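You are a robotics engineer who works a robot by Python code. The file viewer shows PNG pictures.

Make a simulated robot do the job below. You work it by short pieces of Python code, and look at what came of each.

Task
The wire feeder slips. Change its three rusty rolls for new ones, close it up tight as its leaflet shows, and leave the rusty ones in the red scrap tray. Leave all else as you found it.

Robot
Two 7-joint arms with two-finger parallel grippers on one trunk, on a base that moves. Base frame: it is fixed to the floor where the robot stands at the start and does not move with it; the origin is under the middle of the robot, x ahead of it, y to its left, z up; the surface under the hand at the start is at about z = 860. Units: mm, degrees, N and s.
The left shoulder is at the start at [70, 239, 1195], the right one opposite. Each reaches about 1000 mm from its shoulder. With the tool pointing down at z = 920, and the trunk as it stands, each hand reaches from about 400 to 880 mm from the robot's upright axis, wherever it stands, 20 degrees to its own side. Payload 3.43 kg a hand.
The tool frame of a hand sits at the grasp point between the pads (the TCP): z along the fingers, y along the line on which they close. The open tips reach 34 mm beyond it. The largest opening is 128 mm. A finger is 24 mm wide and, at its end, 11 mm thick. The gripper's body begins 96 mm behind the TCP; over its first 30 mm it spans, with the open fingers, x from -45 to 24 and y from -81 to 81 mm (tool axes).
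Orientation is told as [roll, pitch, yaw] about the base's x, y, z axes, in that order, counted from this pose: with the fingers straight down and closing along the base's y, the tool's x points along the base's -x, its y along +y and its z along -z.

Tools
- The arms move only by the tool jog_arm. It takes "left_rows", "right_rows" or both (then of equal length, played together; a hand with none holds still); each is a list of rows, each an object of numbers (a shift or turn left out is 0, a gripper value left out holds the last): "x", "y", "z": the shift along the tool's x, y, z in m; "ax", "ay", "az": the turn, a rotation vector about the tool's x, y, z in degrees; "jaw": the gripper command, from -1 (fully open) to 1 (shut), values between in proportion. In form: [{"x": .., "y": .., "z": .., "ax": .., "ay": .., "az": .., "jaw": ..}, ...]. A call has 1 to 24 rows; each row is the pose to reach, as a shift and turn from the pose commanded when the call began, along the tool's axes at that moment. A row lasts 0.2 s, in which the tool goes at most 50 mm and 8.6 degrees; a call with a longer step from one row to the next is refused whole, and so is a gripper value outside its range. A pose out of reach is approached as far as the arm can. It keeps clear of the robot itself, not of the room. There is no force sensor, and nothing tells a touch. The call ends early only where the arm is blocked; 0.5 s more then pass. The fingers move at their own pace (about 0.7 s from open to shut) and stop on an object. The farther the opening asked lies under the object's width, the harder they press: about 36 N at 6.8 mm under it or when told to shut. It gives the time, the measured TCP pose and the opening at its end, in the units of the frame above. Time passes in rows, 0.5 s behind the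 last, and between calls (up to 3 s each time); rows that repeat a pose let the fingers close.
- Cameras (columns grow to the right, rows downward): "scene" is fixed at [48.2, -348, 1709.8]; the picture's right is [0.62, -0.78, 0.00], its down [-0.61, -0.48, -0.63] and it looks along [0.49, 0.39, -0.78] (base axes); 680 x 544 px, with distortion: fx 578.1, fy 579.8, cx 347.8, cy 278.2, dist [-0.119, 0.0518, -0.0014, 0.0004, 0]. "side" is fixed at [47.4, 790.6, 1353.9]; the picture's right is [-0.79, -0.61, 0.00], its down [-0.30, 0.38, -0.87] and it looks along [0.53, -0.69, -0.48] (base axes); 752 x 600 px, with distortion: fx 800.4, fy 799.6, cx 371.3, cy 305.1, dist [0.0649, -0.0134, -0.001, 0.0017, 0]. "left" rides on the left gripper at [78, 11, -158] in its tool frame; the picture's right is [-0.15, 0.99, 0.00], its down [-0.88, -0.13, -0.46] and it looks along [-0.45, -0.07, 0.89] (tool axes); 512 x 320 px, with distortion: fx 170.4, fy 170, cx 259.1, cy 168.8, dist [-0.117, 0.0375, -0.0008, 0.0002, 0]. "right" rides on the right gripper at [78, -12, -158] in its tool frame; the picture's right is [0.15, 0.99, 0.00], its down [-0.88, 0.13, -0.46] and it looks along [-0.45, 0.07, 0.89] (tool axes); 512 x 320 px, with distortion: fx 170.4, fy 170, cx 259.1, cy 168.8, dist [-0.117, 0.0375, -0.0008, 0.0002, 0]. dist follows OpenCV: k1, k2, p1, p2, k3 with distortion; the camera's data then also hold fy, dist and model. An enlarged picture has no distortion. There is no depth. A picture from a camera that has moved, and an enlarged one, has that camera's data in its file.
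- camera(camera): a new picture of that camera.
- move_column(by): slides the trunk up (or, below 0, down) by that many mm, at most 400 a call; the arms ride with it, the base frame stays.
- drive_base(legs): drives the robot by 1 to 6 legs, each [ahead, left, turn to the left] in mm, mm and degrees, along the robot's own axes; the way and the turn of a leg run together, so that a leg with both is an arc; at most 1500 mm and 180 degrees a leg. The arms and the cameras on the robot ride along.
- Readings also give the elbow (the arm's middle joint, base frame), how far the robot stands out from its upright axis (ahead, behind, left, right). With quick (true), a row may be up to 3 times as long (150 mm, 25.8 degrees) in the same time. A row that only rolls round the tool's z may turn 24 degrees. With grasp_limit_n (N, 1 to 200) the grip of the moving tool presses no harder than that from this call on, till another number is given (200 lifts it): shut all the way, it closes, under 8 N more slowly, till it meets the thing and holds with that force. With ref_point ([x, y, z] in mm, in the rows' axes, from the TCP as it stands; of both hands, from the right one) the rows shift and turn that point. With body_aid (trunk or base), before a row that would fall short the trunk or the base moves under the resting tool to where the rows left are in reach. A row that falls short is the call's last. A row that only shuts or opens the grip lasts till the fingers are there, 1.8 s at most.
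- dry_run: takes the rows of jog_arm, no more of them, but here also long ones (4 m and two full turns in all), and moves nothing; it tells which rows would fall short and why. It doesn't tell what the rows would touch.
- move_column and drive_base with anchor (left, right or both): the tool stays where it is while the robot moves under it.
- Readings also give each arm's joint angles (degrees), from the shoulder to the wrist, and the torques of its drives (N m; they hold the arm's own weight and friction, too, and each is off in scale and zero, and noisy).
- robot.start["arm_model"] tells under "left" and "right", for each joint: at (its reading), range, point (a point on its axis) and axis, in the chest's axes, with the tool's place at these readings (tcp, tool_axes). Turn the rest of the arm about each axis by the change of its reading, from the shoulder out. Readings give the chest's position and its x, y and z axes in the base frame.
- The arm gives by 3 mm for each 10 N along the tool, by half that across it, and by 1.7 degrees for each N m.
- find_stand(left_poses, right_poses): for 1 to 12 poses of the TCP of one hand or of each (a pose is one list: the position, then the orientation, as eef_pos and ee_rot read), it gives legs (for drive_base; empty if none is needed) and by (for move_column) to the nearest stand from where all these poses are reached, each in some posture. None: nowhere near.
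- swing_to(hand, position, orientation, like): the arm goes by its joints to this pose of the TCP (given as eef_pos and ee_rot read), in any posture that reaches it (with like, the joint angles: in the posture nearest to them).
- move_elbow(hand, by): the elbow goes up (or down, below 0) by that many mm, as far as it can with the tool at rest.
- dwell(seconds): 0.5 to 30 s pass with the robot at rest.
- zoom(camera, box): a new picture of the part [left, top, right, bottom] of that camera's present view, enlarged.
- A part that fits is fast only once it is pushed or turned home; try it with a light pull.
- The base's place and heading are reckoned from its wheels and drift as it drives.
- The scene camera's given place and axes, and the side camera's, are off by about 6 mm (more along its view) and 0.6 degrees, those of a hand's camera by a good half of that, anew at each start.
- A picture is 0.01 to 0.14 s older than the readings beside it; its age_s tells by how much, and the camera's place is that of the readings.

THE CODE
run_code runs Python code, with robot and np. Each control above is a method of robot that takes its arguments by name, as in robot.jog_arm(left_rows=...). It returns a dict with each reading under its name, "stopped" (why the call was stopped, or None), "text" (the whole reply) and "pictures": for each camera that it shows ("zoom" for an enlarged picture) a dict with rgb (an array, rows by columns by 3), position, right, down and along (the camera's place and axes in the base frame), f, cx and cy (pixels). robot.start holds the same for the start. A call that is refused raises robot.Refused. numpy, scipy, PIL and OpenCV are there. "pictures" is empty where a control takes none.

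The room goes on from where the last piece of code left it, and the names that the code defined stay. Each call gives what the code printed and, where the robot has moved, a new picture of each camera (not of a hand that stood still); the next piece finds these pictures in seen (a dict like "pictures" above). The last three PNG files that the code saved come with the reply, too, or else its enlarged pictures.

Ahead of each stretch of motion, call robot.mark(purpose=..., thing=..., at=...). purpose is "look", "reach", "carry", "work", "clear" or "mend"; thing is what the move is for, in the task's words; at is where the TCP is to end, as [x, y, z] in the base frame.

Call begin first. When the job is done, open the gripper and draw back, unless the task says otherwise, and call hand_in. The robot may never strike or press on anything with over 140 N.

Request:
begin()

```text
The code runs in /workdir/runs/start0.
time: 0.0
left_eef_pos: [410.8, 162.2, 1179.9]
left_ee_rot: [-0.1, 0.1, 0.0]
left_grip_width: 128.3
left_joint angles: [116.1, 40.4, -80.4, 126.3, 121.9, -98.5, 90.1]
left_joint torques: [16.22, -3.34, 5.86, -5.59, 0.09, 0.01, 0.18]
left_elbow: [381.1, 492.7, 1348.5]
right_eef_pos: [403.5, -180.7, 1189.6]
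right_ee_rot: [0.0, 0.1, 0.0]
right_grip_width: 127.9
right_joint angles: [106.7, 40.9, -66.4, 127.3, -57.7, 108.1, -85.6]
right_joint torques: [18.54, -2.49, 8.82, -4.81, -0.14, -0.02, -0.04]
right_elbow: [395.5, -496.0, 1307.6]
trunk travel left (down, up): [-675.0, 265.0]
robot x, y, heading: [0.9, 1.9, 0.0]
stands out: [487.0, 299.0, 566.0, 577.0]
chest position: [4.2, 0.3, 1194.1]
chest axes: [[1.0, 0.0, -0.0036], [0.0, 1.0, 0.0], [0.0036, 0.0, 1.0]]
at 0 s; pictures: scene, right, left, side
```

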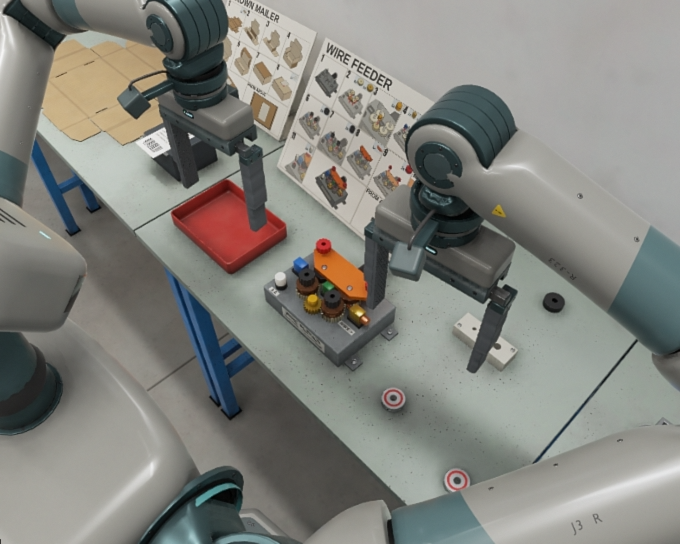

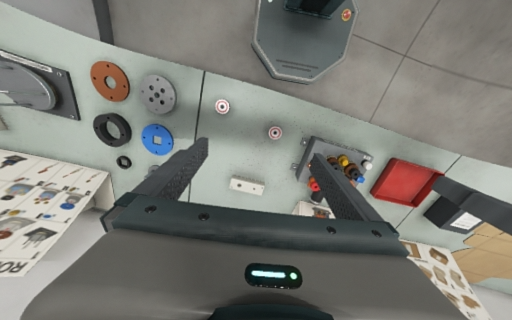

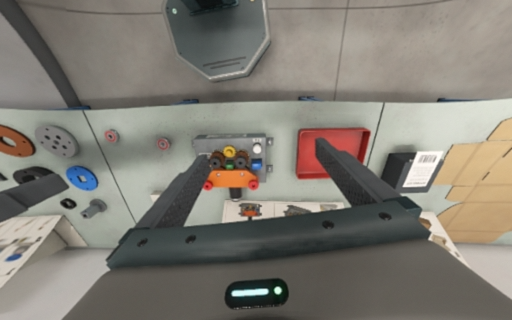

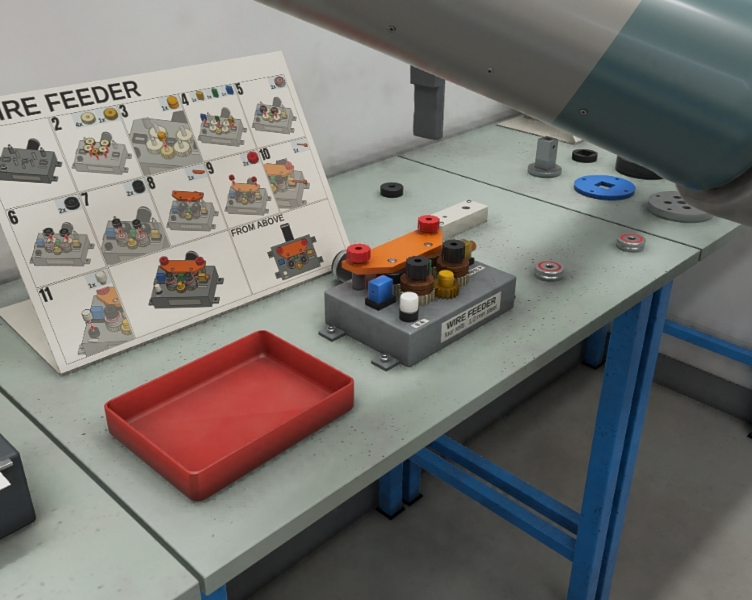

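```python
from PIL import Image
import json
def sv(p,name,scale=1):
    im=Image.fromarray(p['rgb'])
    if scale!=1: im=im.resize((int(im.width*scale),int(im.height*scale)),Image.LANCZOS)
    im.save(name)
def zm(cam,box,name=None):
    r=robot.zoom(camera=cam,box=box)
    p=r['pictures']['zoom']
    if name: sv(p,name)
    return p
p=zm('side',[0,40,360,380],'a.png')
print(p['rgb'].shape,{k:v for k,v in p.items() if k!='rgb'})
p=zm('side',[310,190,530,380],'b.png')
p=zm('scene',[250,220,410,380],'c.png')
print(robot.start.keys())
print(robot.start['arm_model'])
```

```text
(599, 752, 3) {'position': array([  47.4,  790.6, 1353.9]), 'right': array([-0.7926, -0.6098,  0.    ]), 'down': array([-0.2956,  0.3842, -0.8746]), 'along': array([ 0.5333, -0.6932, -0.4848]), 'f': 1417.5, 'cx': 673.4, 'cy': 466.2, 'age_s': 0.071}
dict_keys(['stopped', 'text', 'time', 'left_eef_pos', 'left_ee_rot', 'left_grip_width', 'left_joint angles', 'left_joint torques', 'left_elbow', 'right_eef_pos', 'right_ee_rot', 'right_grip_width', 'right_joint angles', 'right_joint torques', 'right_elbow', 'trunk travel left (down, up)', 'robot x, y, heading', 'stands out', 'chest position', 'chest axes', 'pictures', 'arm_model'])
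{'left': {'at': [116.1, 40.4, -80.44, 126.34, 121.91, -98.52, 90.08], 'range': [[-66.0, 170.0], [-23.0, 147.0], [-147.0, 147.0], [2.0, 144.0], [-164.0, 164.0], [-115.0, 115.0], [-172.0, 172.0]], 'point': [[65.7, 163.3, 0.6], [65.7, 239.5, 0.6], [153.4, 322.8, 44.0], [374.4, 492.6, 159.3], [401.8, 388.6, 192.5], [401.3, 162.3, 226.4], [401.6, 162.3, 171.4]], 'axis': [[0.0, -1.0, 0.0], [-0.4432, 0.0, 0.8964], [-0.6827, -0.6481, -0.3375], [0.5336, -0.1265, -0.8363], [0.0023, 0.989, -0.1481], [-1.0, 0.0014, -0.0062], [-0.0062, 0.0, 1.0]], 'slides': [False, False, False, False, False, False, False], 'tcp': [402.7, 162.3, -9.6], 'tool_axes': [[-1.0, 0.0, -0.0062], [0.0, 1.0, 0.0], [0.0062, 0.0, -1.0]]}, 'right': {'at': [106.75, 40.86, -66.4, 127.29, -57.69, 108.1, -85.59], 'range': [[-66.0, 170.0], [-23.0, 147.0], [-147.0, 147.0], [2.0, 144.0], [-164.0, 164.0], [-115.0, 115.0], [-172.0, 172.0]], 'point': [[65.7, -163.2, 0.6], [65.7, -239.4, 0.6], [158.7, -323.5, 29.0], [390.5, -497.0, 113.3], [410.2, -398.2, 163.5], [393.1, -181.3, 234.4], [393.4, -181.3, 179.4]], 'axis': [[0.0, -1.0, 0.0], [0.2916, 0.0, -0.9565], [0.7234, -0.6542, 0.2206], [-0.5178, -0.3027, 0.8002], [-0.0749, 0.9478, 0.3101], [-0.997, -0.0768, -0.0063], [0.0063, -0.0001, -1.0]], 'slides': [False, False, False, False, False, False, False], 'tcp': [394.6, -181.3, -1.6], 'tool_axes': [[-1.0, 0.0001, -0.0063], [0.0001, 1.0, -0.0001], [0.0063, -0.0001, -1.0]]}}
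at 0 s; pictures: a.png, b.png, c.png
```

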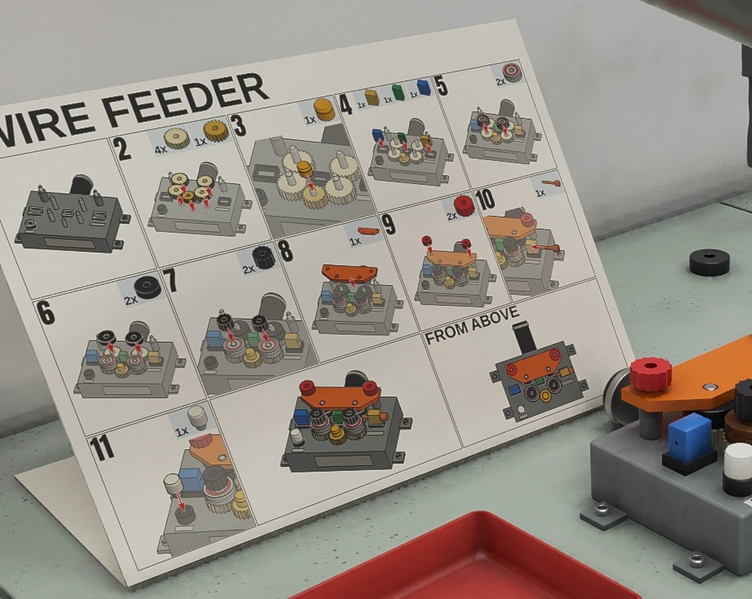

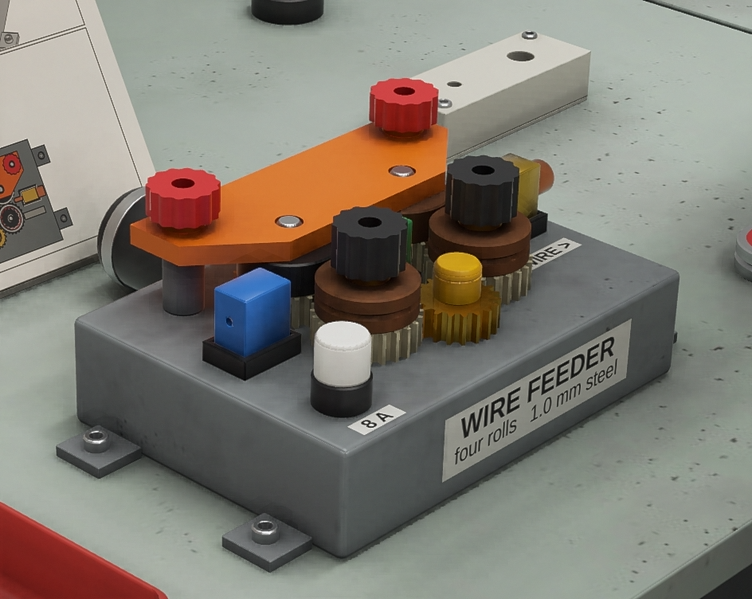

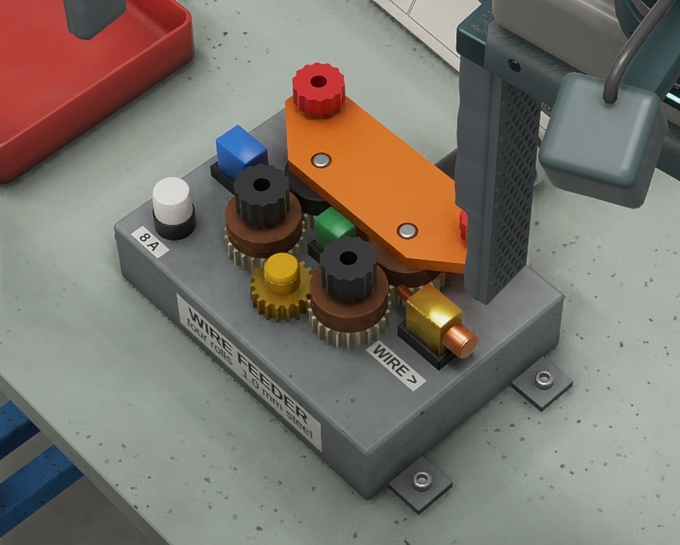

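```python
p=zm('side',[150,60,300,180],'a.png')
p=zm('side',[10,170,160,290],'b.png')
p=zm('side',[150,130,320,265],'c.png')
```

```text
at 0 s; pictures: a.png, b.png, c.png
```

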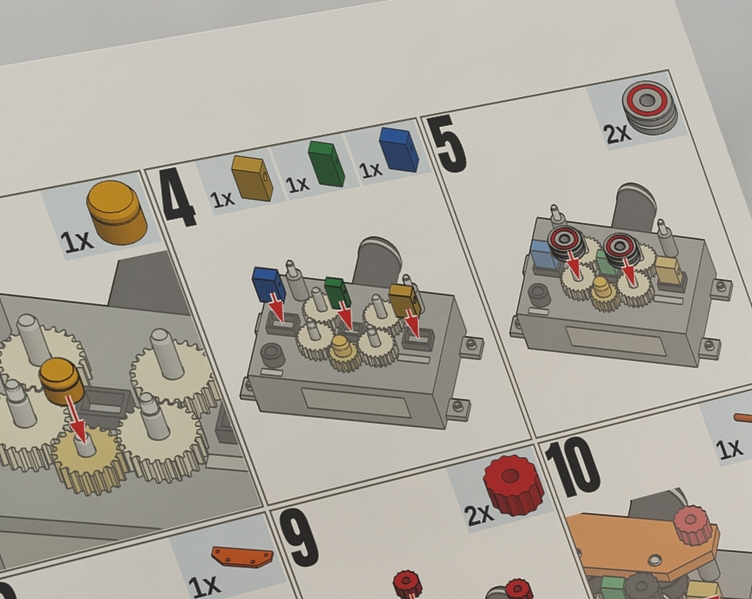

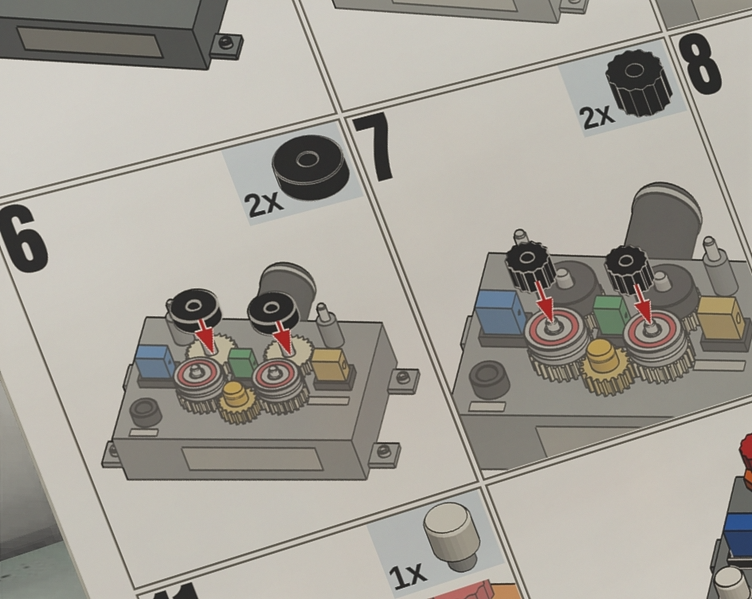

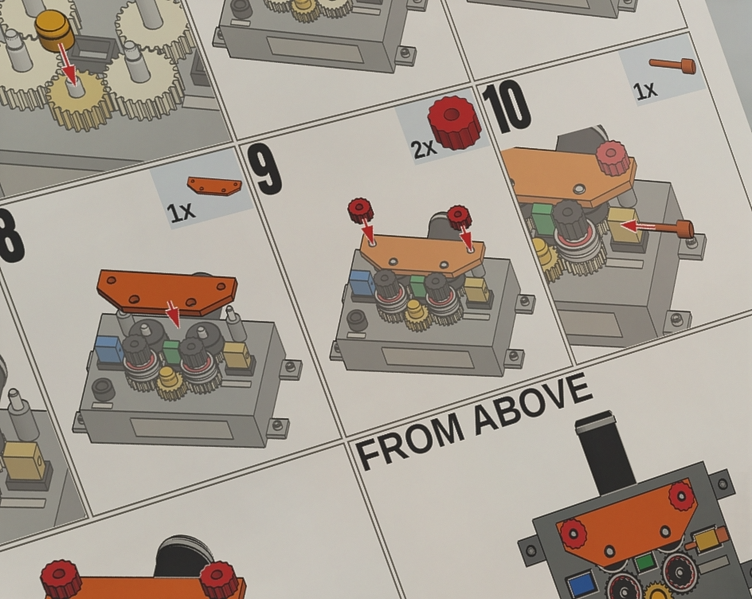

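```python
p=zm('side',[130,220,255,320],'a.png')
p=zm('side',[225,205,345,300],'b.png')
p=zm('side',[0,85,150,205],'c.png')
```

```text
at 0 s; pictures: a.png, b.png, c.png
```

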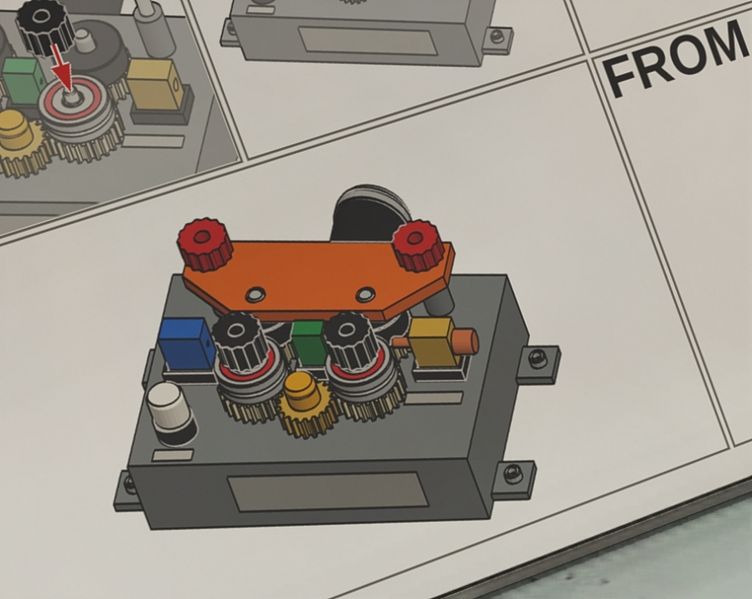

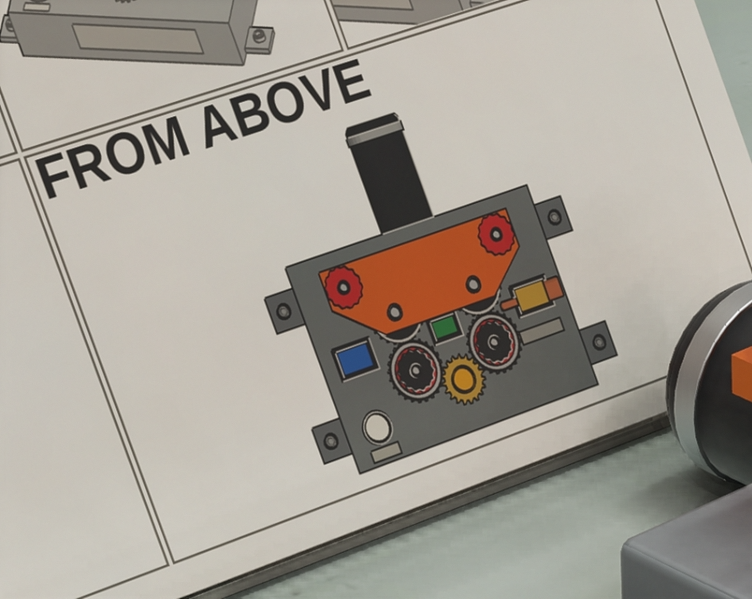

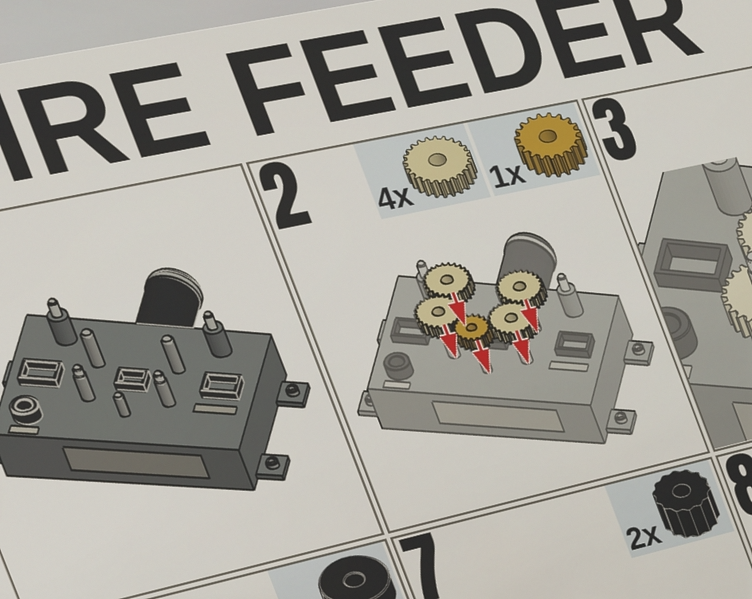

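```python
p=zm('side',[370,160,500,264],'a.png')
p=zm('scene',[360,270,600,510],'b.png')
p=zm('left',[180,120,290,210],'c.png')
```

```text
at 0 s; pictures: a.png, b.png, c.png
```

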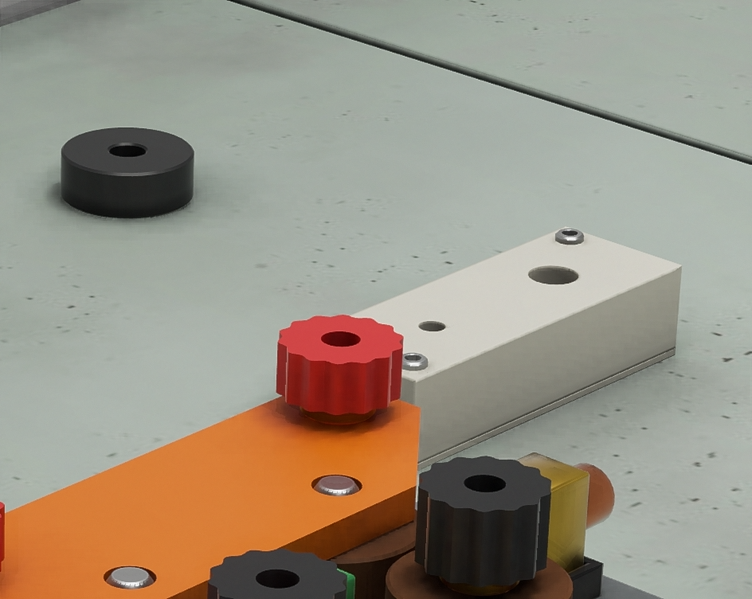

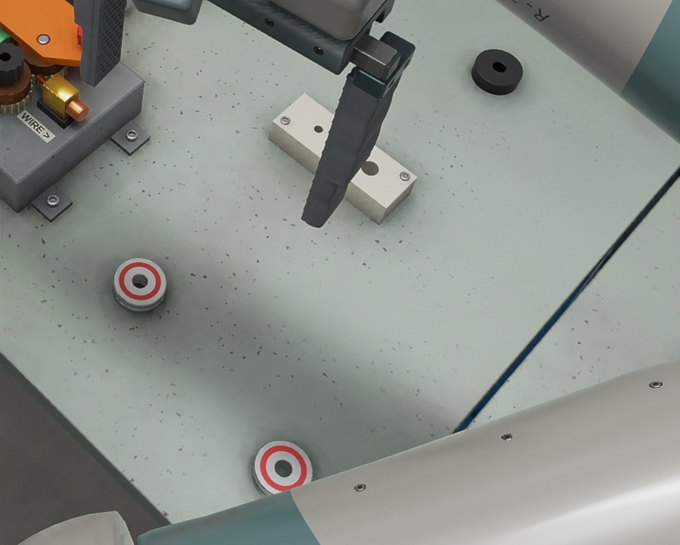

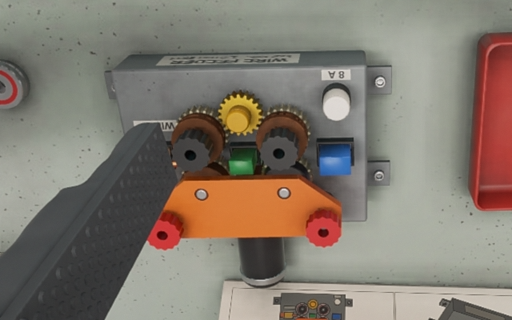

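```python
p=zm('right',[190,80,390,230],'a.png')
p=zm('side',[395,205,505,295],'b.png')
p=zm('scene',[290,255,400,345],'c.png')
```

```text
at 0 s; pictures: a.png, b.png, c.png
```

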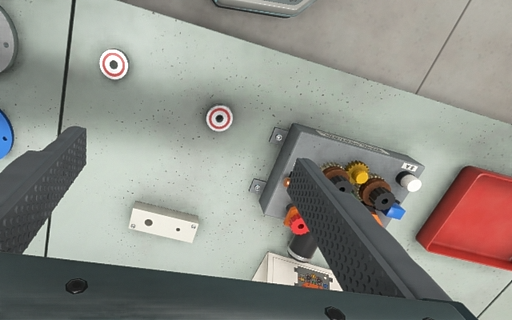

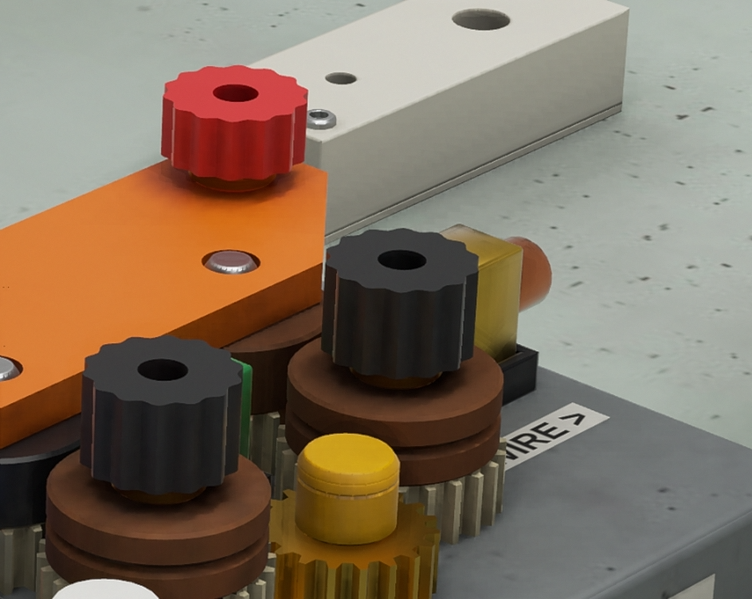

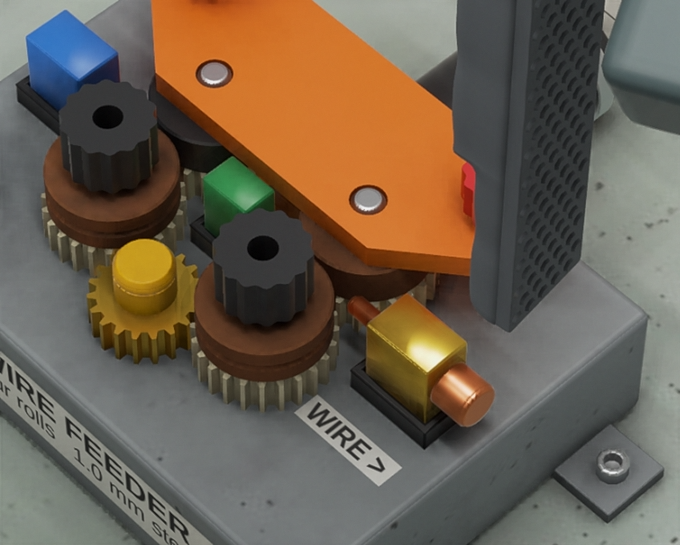

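```python
import cv2
from scipy.spatial.transform import Rotation as Rot
from scipy.optimize import least_squares
def ray(p,u,v):
    d=p['along']+p['right']*(u-p['cx'])/p['f']+p['down']*(v-p['cy'])/p['f']
    return np.array(p['position'],float),d/np.linalg.norm(d)
def proj(p,X):
    X=np.asarray(X,float)-p['position']
    z=X@p['along']
    return np.stack([p['cx']+p['f']*(X@p['right'])/z,p['cy']+p['f']*(X@p['down'])/z],-1)
def onz(p,u,v,z):
    o,d=ray(p,u,v); return o+d*(z-o[2])/d[2]
def tri(obs):
    A=np.zeros((3,3));b=np.zeros(3)
    for p,u,v in obs:
        o,d=ray(p,u,v);M=np.eye(3)-np.outer(d,d);A+=M;b+=M@o
    X=np.linalg.solve(A,b)
    res=[np.linalg.norm(np.cross(X-ray(p,u,v)[0],ray(p,u,v)[1])) for p,u,v in obs]
    return X.round(1),np.round(res,1)
np.set_printoptions(suppress=True,precision=2,linewidth=150)
Z={}
Z['side0']=zm('side',[335,200,490,324]);sv(Z['side0'],'a.png',1.6)
Z['scene0']=zm('scene',[265,228,395,332]);sv(Z['scene0'],'b.png',1.8)
Z['left0']=zm('left',[190,138,280,194]);sv(Z['left0'],'c.png',2.4)
for k,p in Z.items(): print(k,p['rgb'].shape,{k:v for k,v in p.items() if k!='rgb'})
for k,p in robot.start['pictures'].items(): print(k,{k:v for k,v in p.items() if k!='rgb'})
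```

```text
side0 (599, 752, 3) {'position': array([  47.4,  790.6, 1353.9]), 'right': array([-0.79, -0.61,  0.  ]), 'down': array([-0.3 ,  0.38, -0.87]), 'along': array([ 0.53, -0.69, -0.48]), 'f': 3866.4, 'cx': 177.5, 'cy': 507.5, 'age_s': 0.071}
scene0 (545, 680, 3) {'position': array([  48.2, -348. , 1709.8]), 'right': array([ 0.62, -0.78,  0.  ]), 'down': array([-0.61, -0.48, -0.63]), 'along': array([ 0.49,  0.39, -0.78]), 'f': 3013.4, 'cx': 433.3, 'cy': 263.0, 'age_s': 0.088}
left0 (320, 512, 3) {'position': array([ 331.8,  174.6, 1339.8]), 'right': array([ 0.15,  0.99, -0.  ]), 'down': array([ 0.88, -0.13,  0.46]), 'along': array([ 0.45, -0.07, -0.89]), 'f': 949.0, 'cx': 394.2, 'cy': 175.8, 'age_s': 0.046}
scene {'position': array([  48.2, -348. , 1709.8]), 'right': array([ 0.62, -0.78,  0.  ]), 'down': array([-0.61, -0.48, -0.63]), 'along': array([ 0.49,  0.39, -0.78]), 'f': 578.1, 'cx': 347.8, 'cy': 278.2, 'fy': 579.8, 'dist': array([-0.12,  0.05, -0.  ,  0.  ,  0.  ]), 'model': 'radial', 'age_s': 0.088}
right {'position': array([ 325.8, -192.2, 1347.9]), 'right': array([-0.15,  0.99,  0.  ]), 'down': array([0.88, 0.13, 0.45]), 'along': array([ 0.45,  0.07, -0.89]), 'f': 170.4, 'cx': 259.1, 'cy': 168.8, 'fy': 170.0, 'dist': array([-0.12,  0.04, -0.  ,  0.  ,  0.  ]), 'model': 'radial', 'age_s': 0.037}
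left {'position': array([ 331.8,  174.6, 1339.8]), 'right': array([ 0.15,  0.99, -0.  ]), 'down': array([ 0.88, -0.13,  0.46]), 'along': array([ 0.45, -0.07, -0.89]), 'f': 170.4, 'cx': 259.1, 'cy': 168.8, 'fy': 170.0, 'dist': array([-0.12,  0.04, -0.  ,  0.  ,  0.  ]), 'model': 'radial', 'age_s': 0.046}
side {'position': array([  47.4,  790.6, 1353.9]), 'right': array([-0.79, -0.61,  0.  ]), 'down': array([-0.3 ,  0.38, -0.87]), 'along': array([ 0.53, -0.69, -0.48]), 'f': 800.4, 'cx': 371.3, 'cy': 305.1, 'fy': 799.6, 'dist': array([ 0.06, -0.01, -0.  ,  0.  ,  0.  ]), 'model': 'radial', 'age_s': 0.071}
at 0 s; pictures: a.png, b.png, c.png
```

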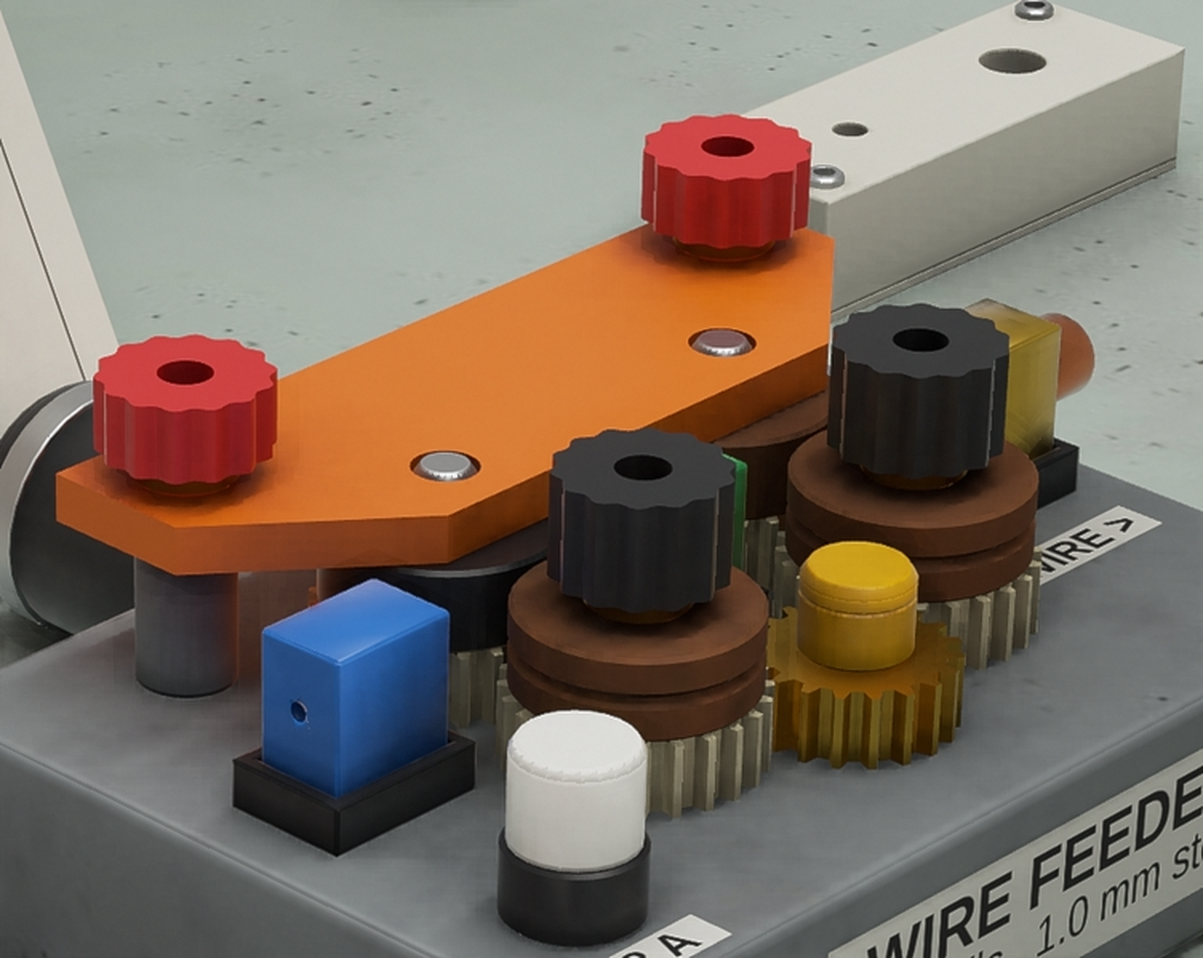

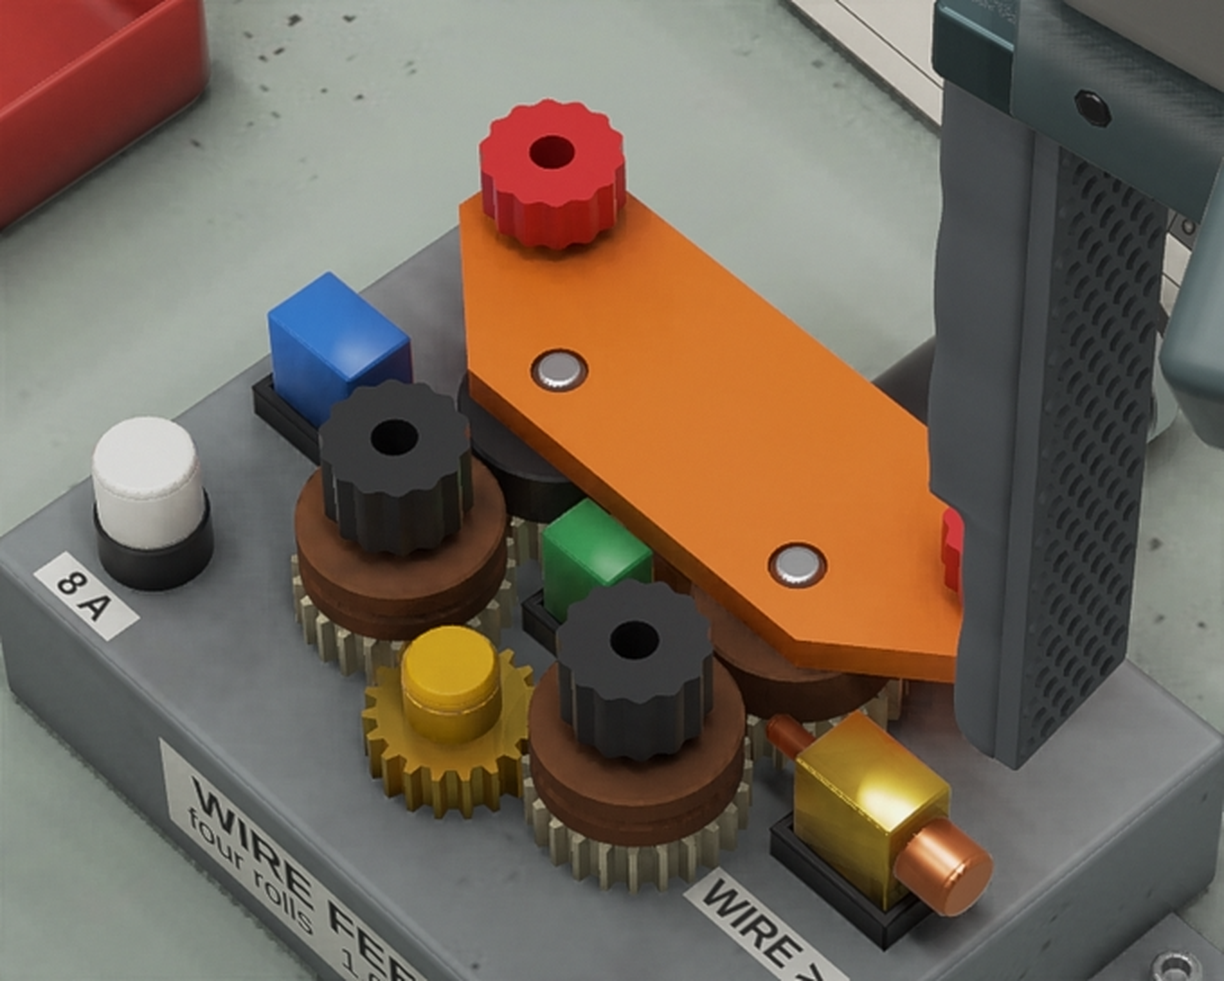

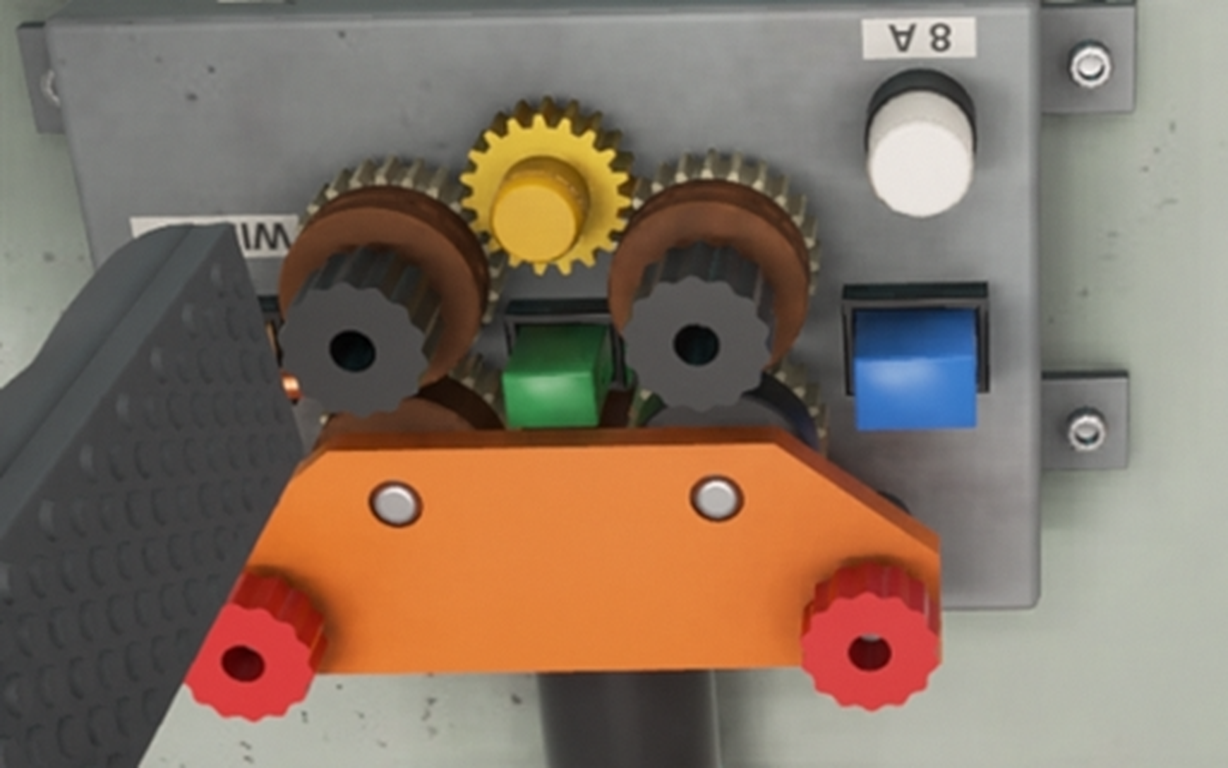

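```python
Z['right0']=zm('right',[285,125,385,195]);sv(Z['right0'],'a.png',2.4)
Z['right1']=zm('right',[205,90,295,150]);sv(Z['right1'],'b.png',2)
Z['side1']=zm('side',[520,205,660,300]);sv(Z['side1'],'c.png',1.5)
```

```text
at 0 s; pictures: a.png, b.png, c.png
```

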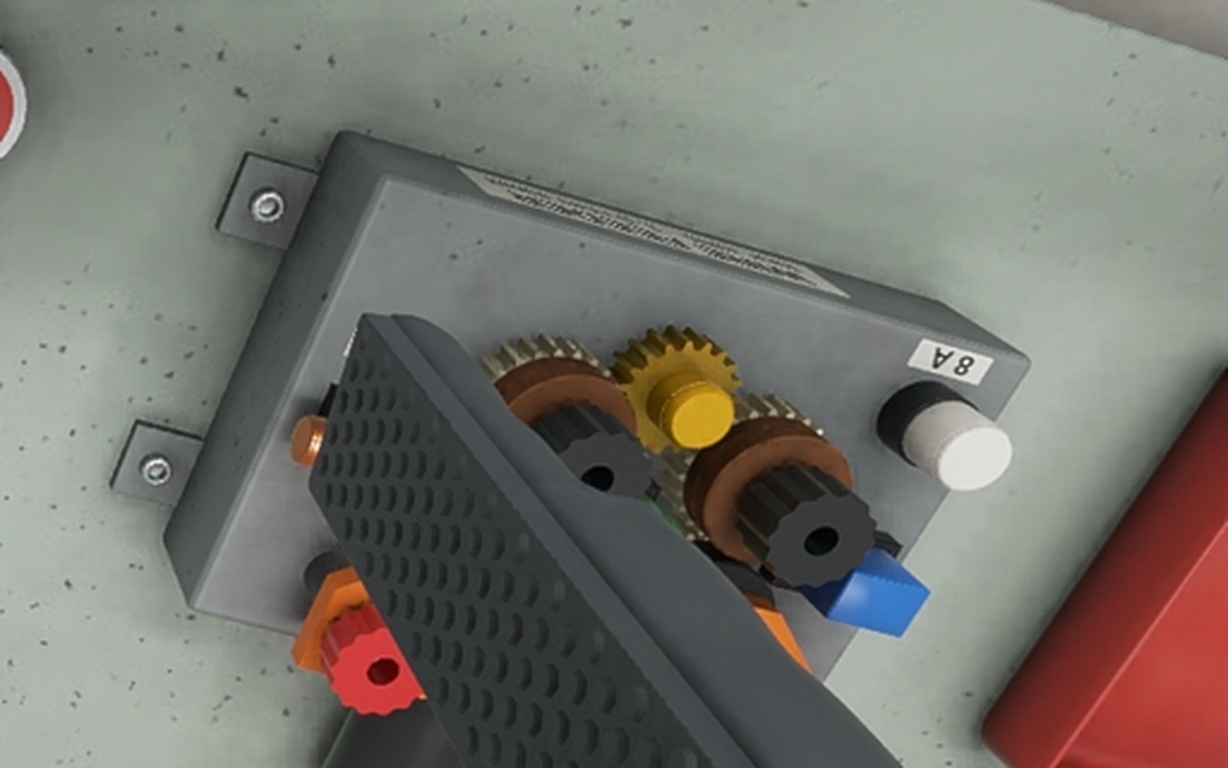

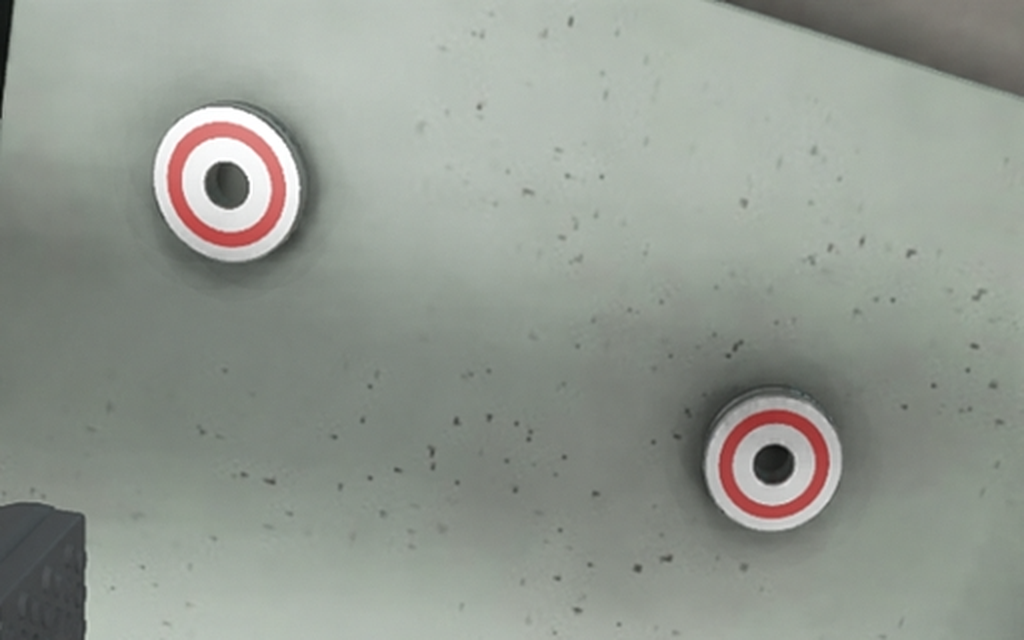

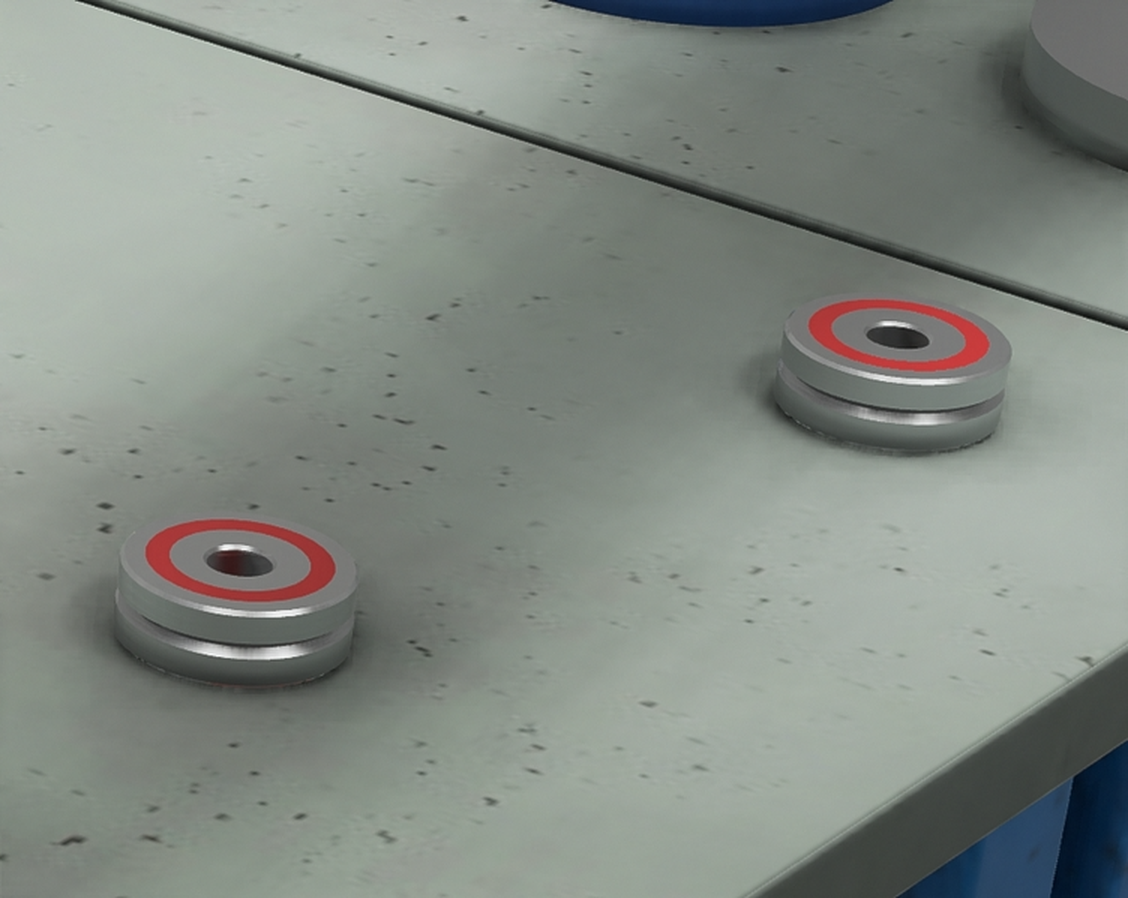

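```python
Z['scene1']=zm('scene',[365,375,495,500]);sv(Z['scene1'],'a.png',1.5)
Z['scene2']=zm('scene',[440,275,580,380]);sv(Z['scene2'],'b.png',1.5)
Z['left1']=zm('left',[95,115,185,175]);sv(Z['left1'],'c.png',2)
```

```text
at 0 s; pictures: a.png, b.png, c.png
```

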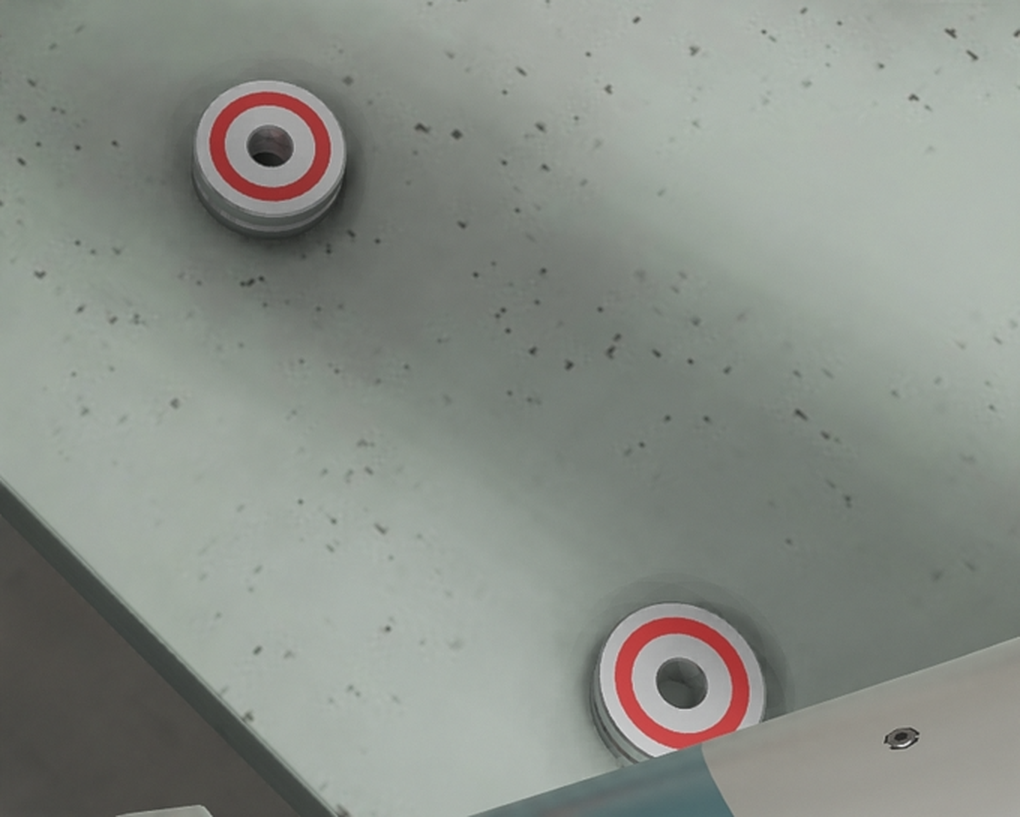

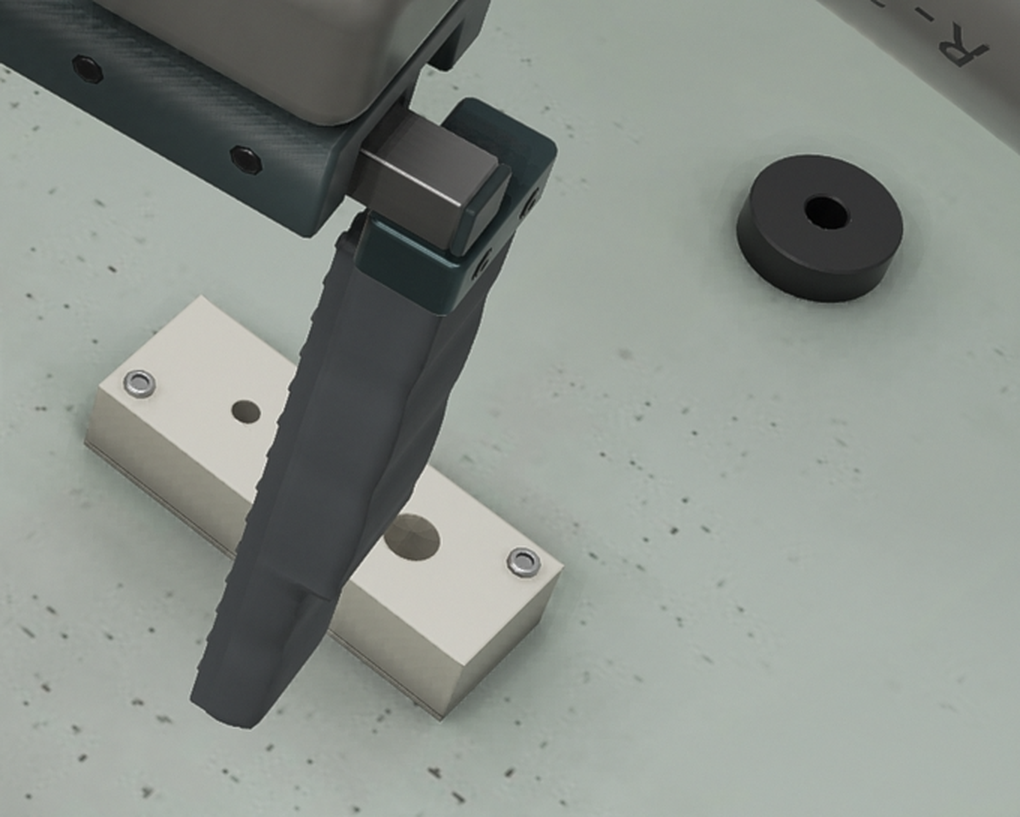

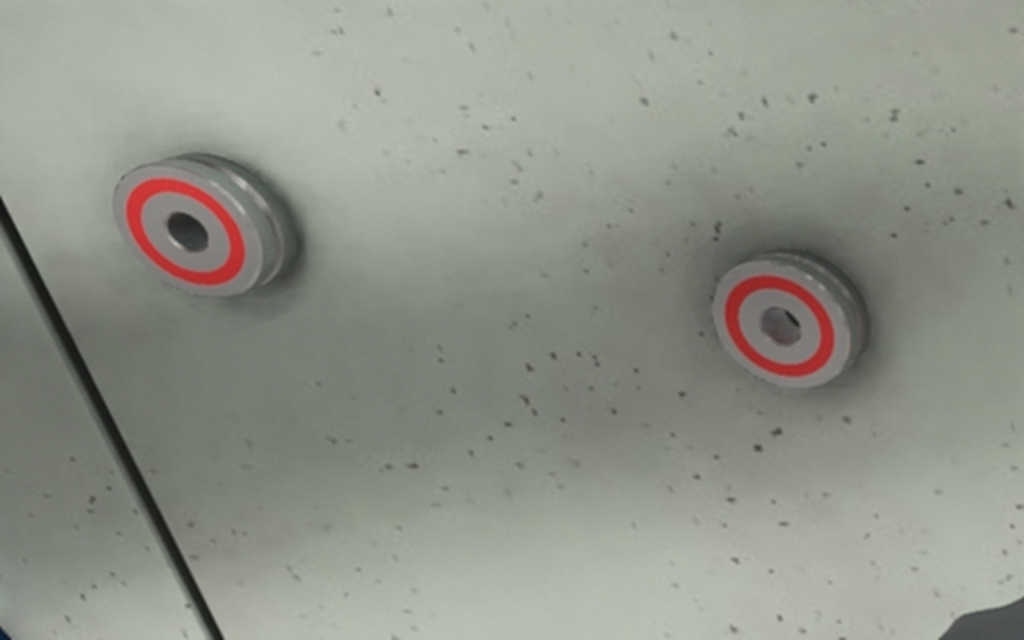

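```python
OBS=[]  # (pickey, cam, point, u, v)
def add(key,cam,scale,d):
    for n,(u,v) in d.items(): OBS.append((key,cam,n,(u+.5)/scale-.5,(v+.5)/scale-.5))
add('side0','side',1.6,dict(redL=(186,372),redR=(728,146),blkL=(643,467),blkR=(921,339),pinL=(446,466),pinR=(722,342),yel=(857,566),fuse=(577,741),hs=(850,129),hl=(1013,61)))
add('scene0','scene',1.8,dict(redL=(552,152),blkL=(394,437),blkR=(634,639),pinL=(559,370),pinR=(797,565),yel=(450,660),fuse=(146,454)))
add('left0','left',2.4,dict(redL=(870,652),redR=(243,662),blkL=(696,345),blkR=(352,350),pinL=(717,498),pinR=(396,504),yel=(536,222),fuse=(921,170)))
add('right0','right',2.4,dict(redR=(382,671),blkL=(821,540),blkR=(598,477),yel=(700,415),fuse=(974,455)))
add('right1','right',2,dict(n2=(227,185),n1=(774,464)))
add('side1','side',1.5,dict(n1=(240,560),n2=(898,335)))
add('scene1','scene',1.5,dict(n1=(270,146),n2=(682,683)))
add('scene2','scene',1.5,dict(hs=(246,411),hl=(412,537),n3=(827,211)))
add('left1','left',2,dict(n2=(186,232),n1=(780,326)))
Z['side2']=zm('side',[370,160,500,264])
add('side2','side',1,dict(n3=(127,150)))
CAMS=['scene','side','left','right']
def corr(p,c):
    R=np.stack([p['right'],p['down'],p['along']],1)
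    U,_,Vt=np.linalg.svd(R);R=U@Vt
    R2=R@Rot.from_rotvec(np.radians(c[3:6])).as_matrix()
    q=dict(p);q['position']=p['position']+R@c[:3];q['right'],q['down'],q['along']=R2.T
    return q
def bundle(extra=None,verbose=True):
    names=sorted({o[2] for o in OBS if sum(1 for k in OBS if k[2]==o[2])>1})
    obs=[o for o in OBS if o[2] in names]
    X0=np.array([tri([(Z[o[0]],o[3],o[4]) for o in obs if o[2]==n])[0] for n in names])
    def unpack(x): return {c:x[6*i:6*i+6] for i,c in enumerate(CAMS)},dict(zip(names,x[24:].reshape(-1,3)))
    def f(x):
        C,P=unpack(x);r=[];cache={}
        for k,c,n,u,v in obs:
            if k not in cache: cache[k]=corr(Z[k],C[c])
            q=cache[k];d=np.linalg.norm(P[n]-q['position'])
            r+=list((proj(q,P[n])-[u,v])*d/q['f']/0.3)
        for c in CAMS:
            s=1 if c in('scene','side') else .55
            r+=list(C[c][:3]/(4*s))+list(C[c][3:]/(.4*s))
        if extra: r+=list(extra(C,P))
        return np.array(r)
    s=least_squares(f,np.r_[np.zeros(24),X0.ravel()])
    C,P=unpack(s.x)
    if verbose:
        print('rms',np.sqrt(np.mean(s.fun**2)))
        for c in C: print(c,C[c])
        for n in P: print(n,P[n])
    return C,P
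def ex(C,P):
    return [(P['redL'][2]-P['redR'][2])/.2,(P['blkL'][2]-P['blkR'][2])/.2,(P['pinL'][2]-P['pinR'][2])/.2,(P['n1'][2]-P['n2'][2])/.2,(P['hs'][2]-P['hl'][2])/.2]
C,P=bundle(ex)
r=robot.camera(camera='left');print(r['text'])
```

```text
rms 0.546052377241322
scene [-0.56 -3.51  4.09  0.68 -0.01 -0.58]
side [ 1.72  1.25 -2.61 -0.11  0.18 -0.15]
left [-0.45 -1.    2.54  0.04  0.18  0.14]
right [-0.94  0.85 -2.89  0.07 -0.1   0.15]
blkL [503.93 102.7  952.81]
blkR [495.29  39.15 952.82]
fuse [483.34 147.84 932.49]
hl [ 629.47 -213.74  884.01]
hs [ 636.   -163.93  884.04]
n1 [ 445.09 -129.31  872.47]
n2 [ 393.55 -283.96  872.5 ]
n3 [ 794.44 -245.9   871.4 ]
pinL [543.53  97.59 939.09]
pinR [535.32  33.97 939.1 ]
redL [573.35 124.04 956.  ]
redR [557.58   0.48 955.96]
yel [483.72  73.03 930.29]
taken
at 0 s; pictures: 026_zoom.png
```

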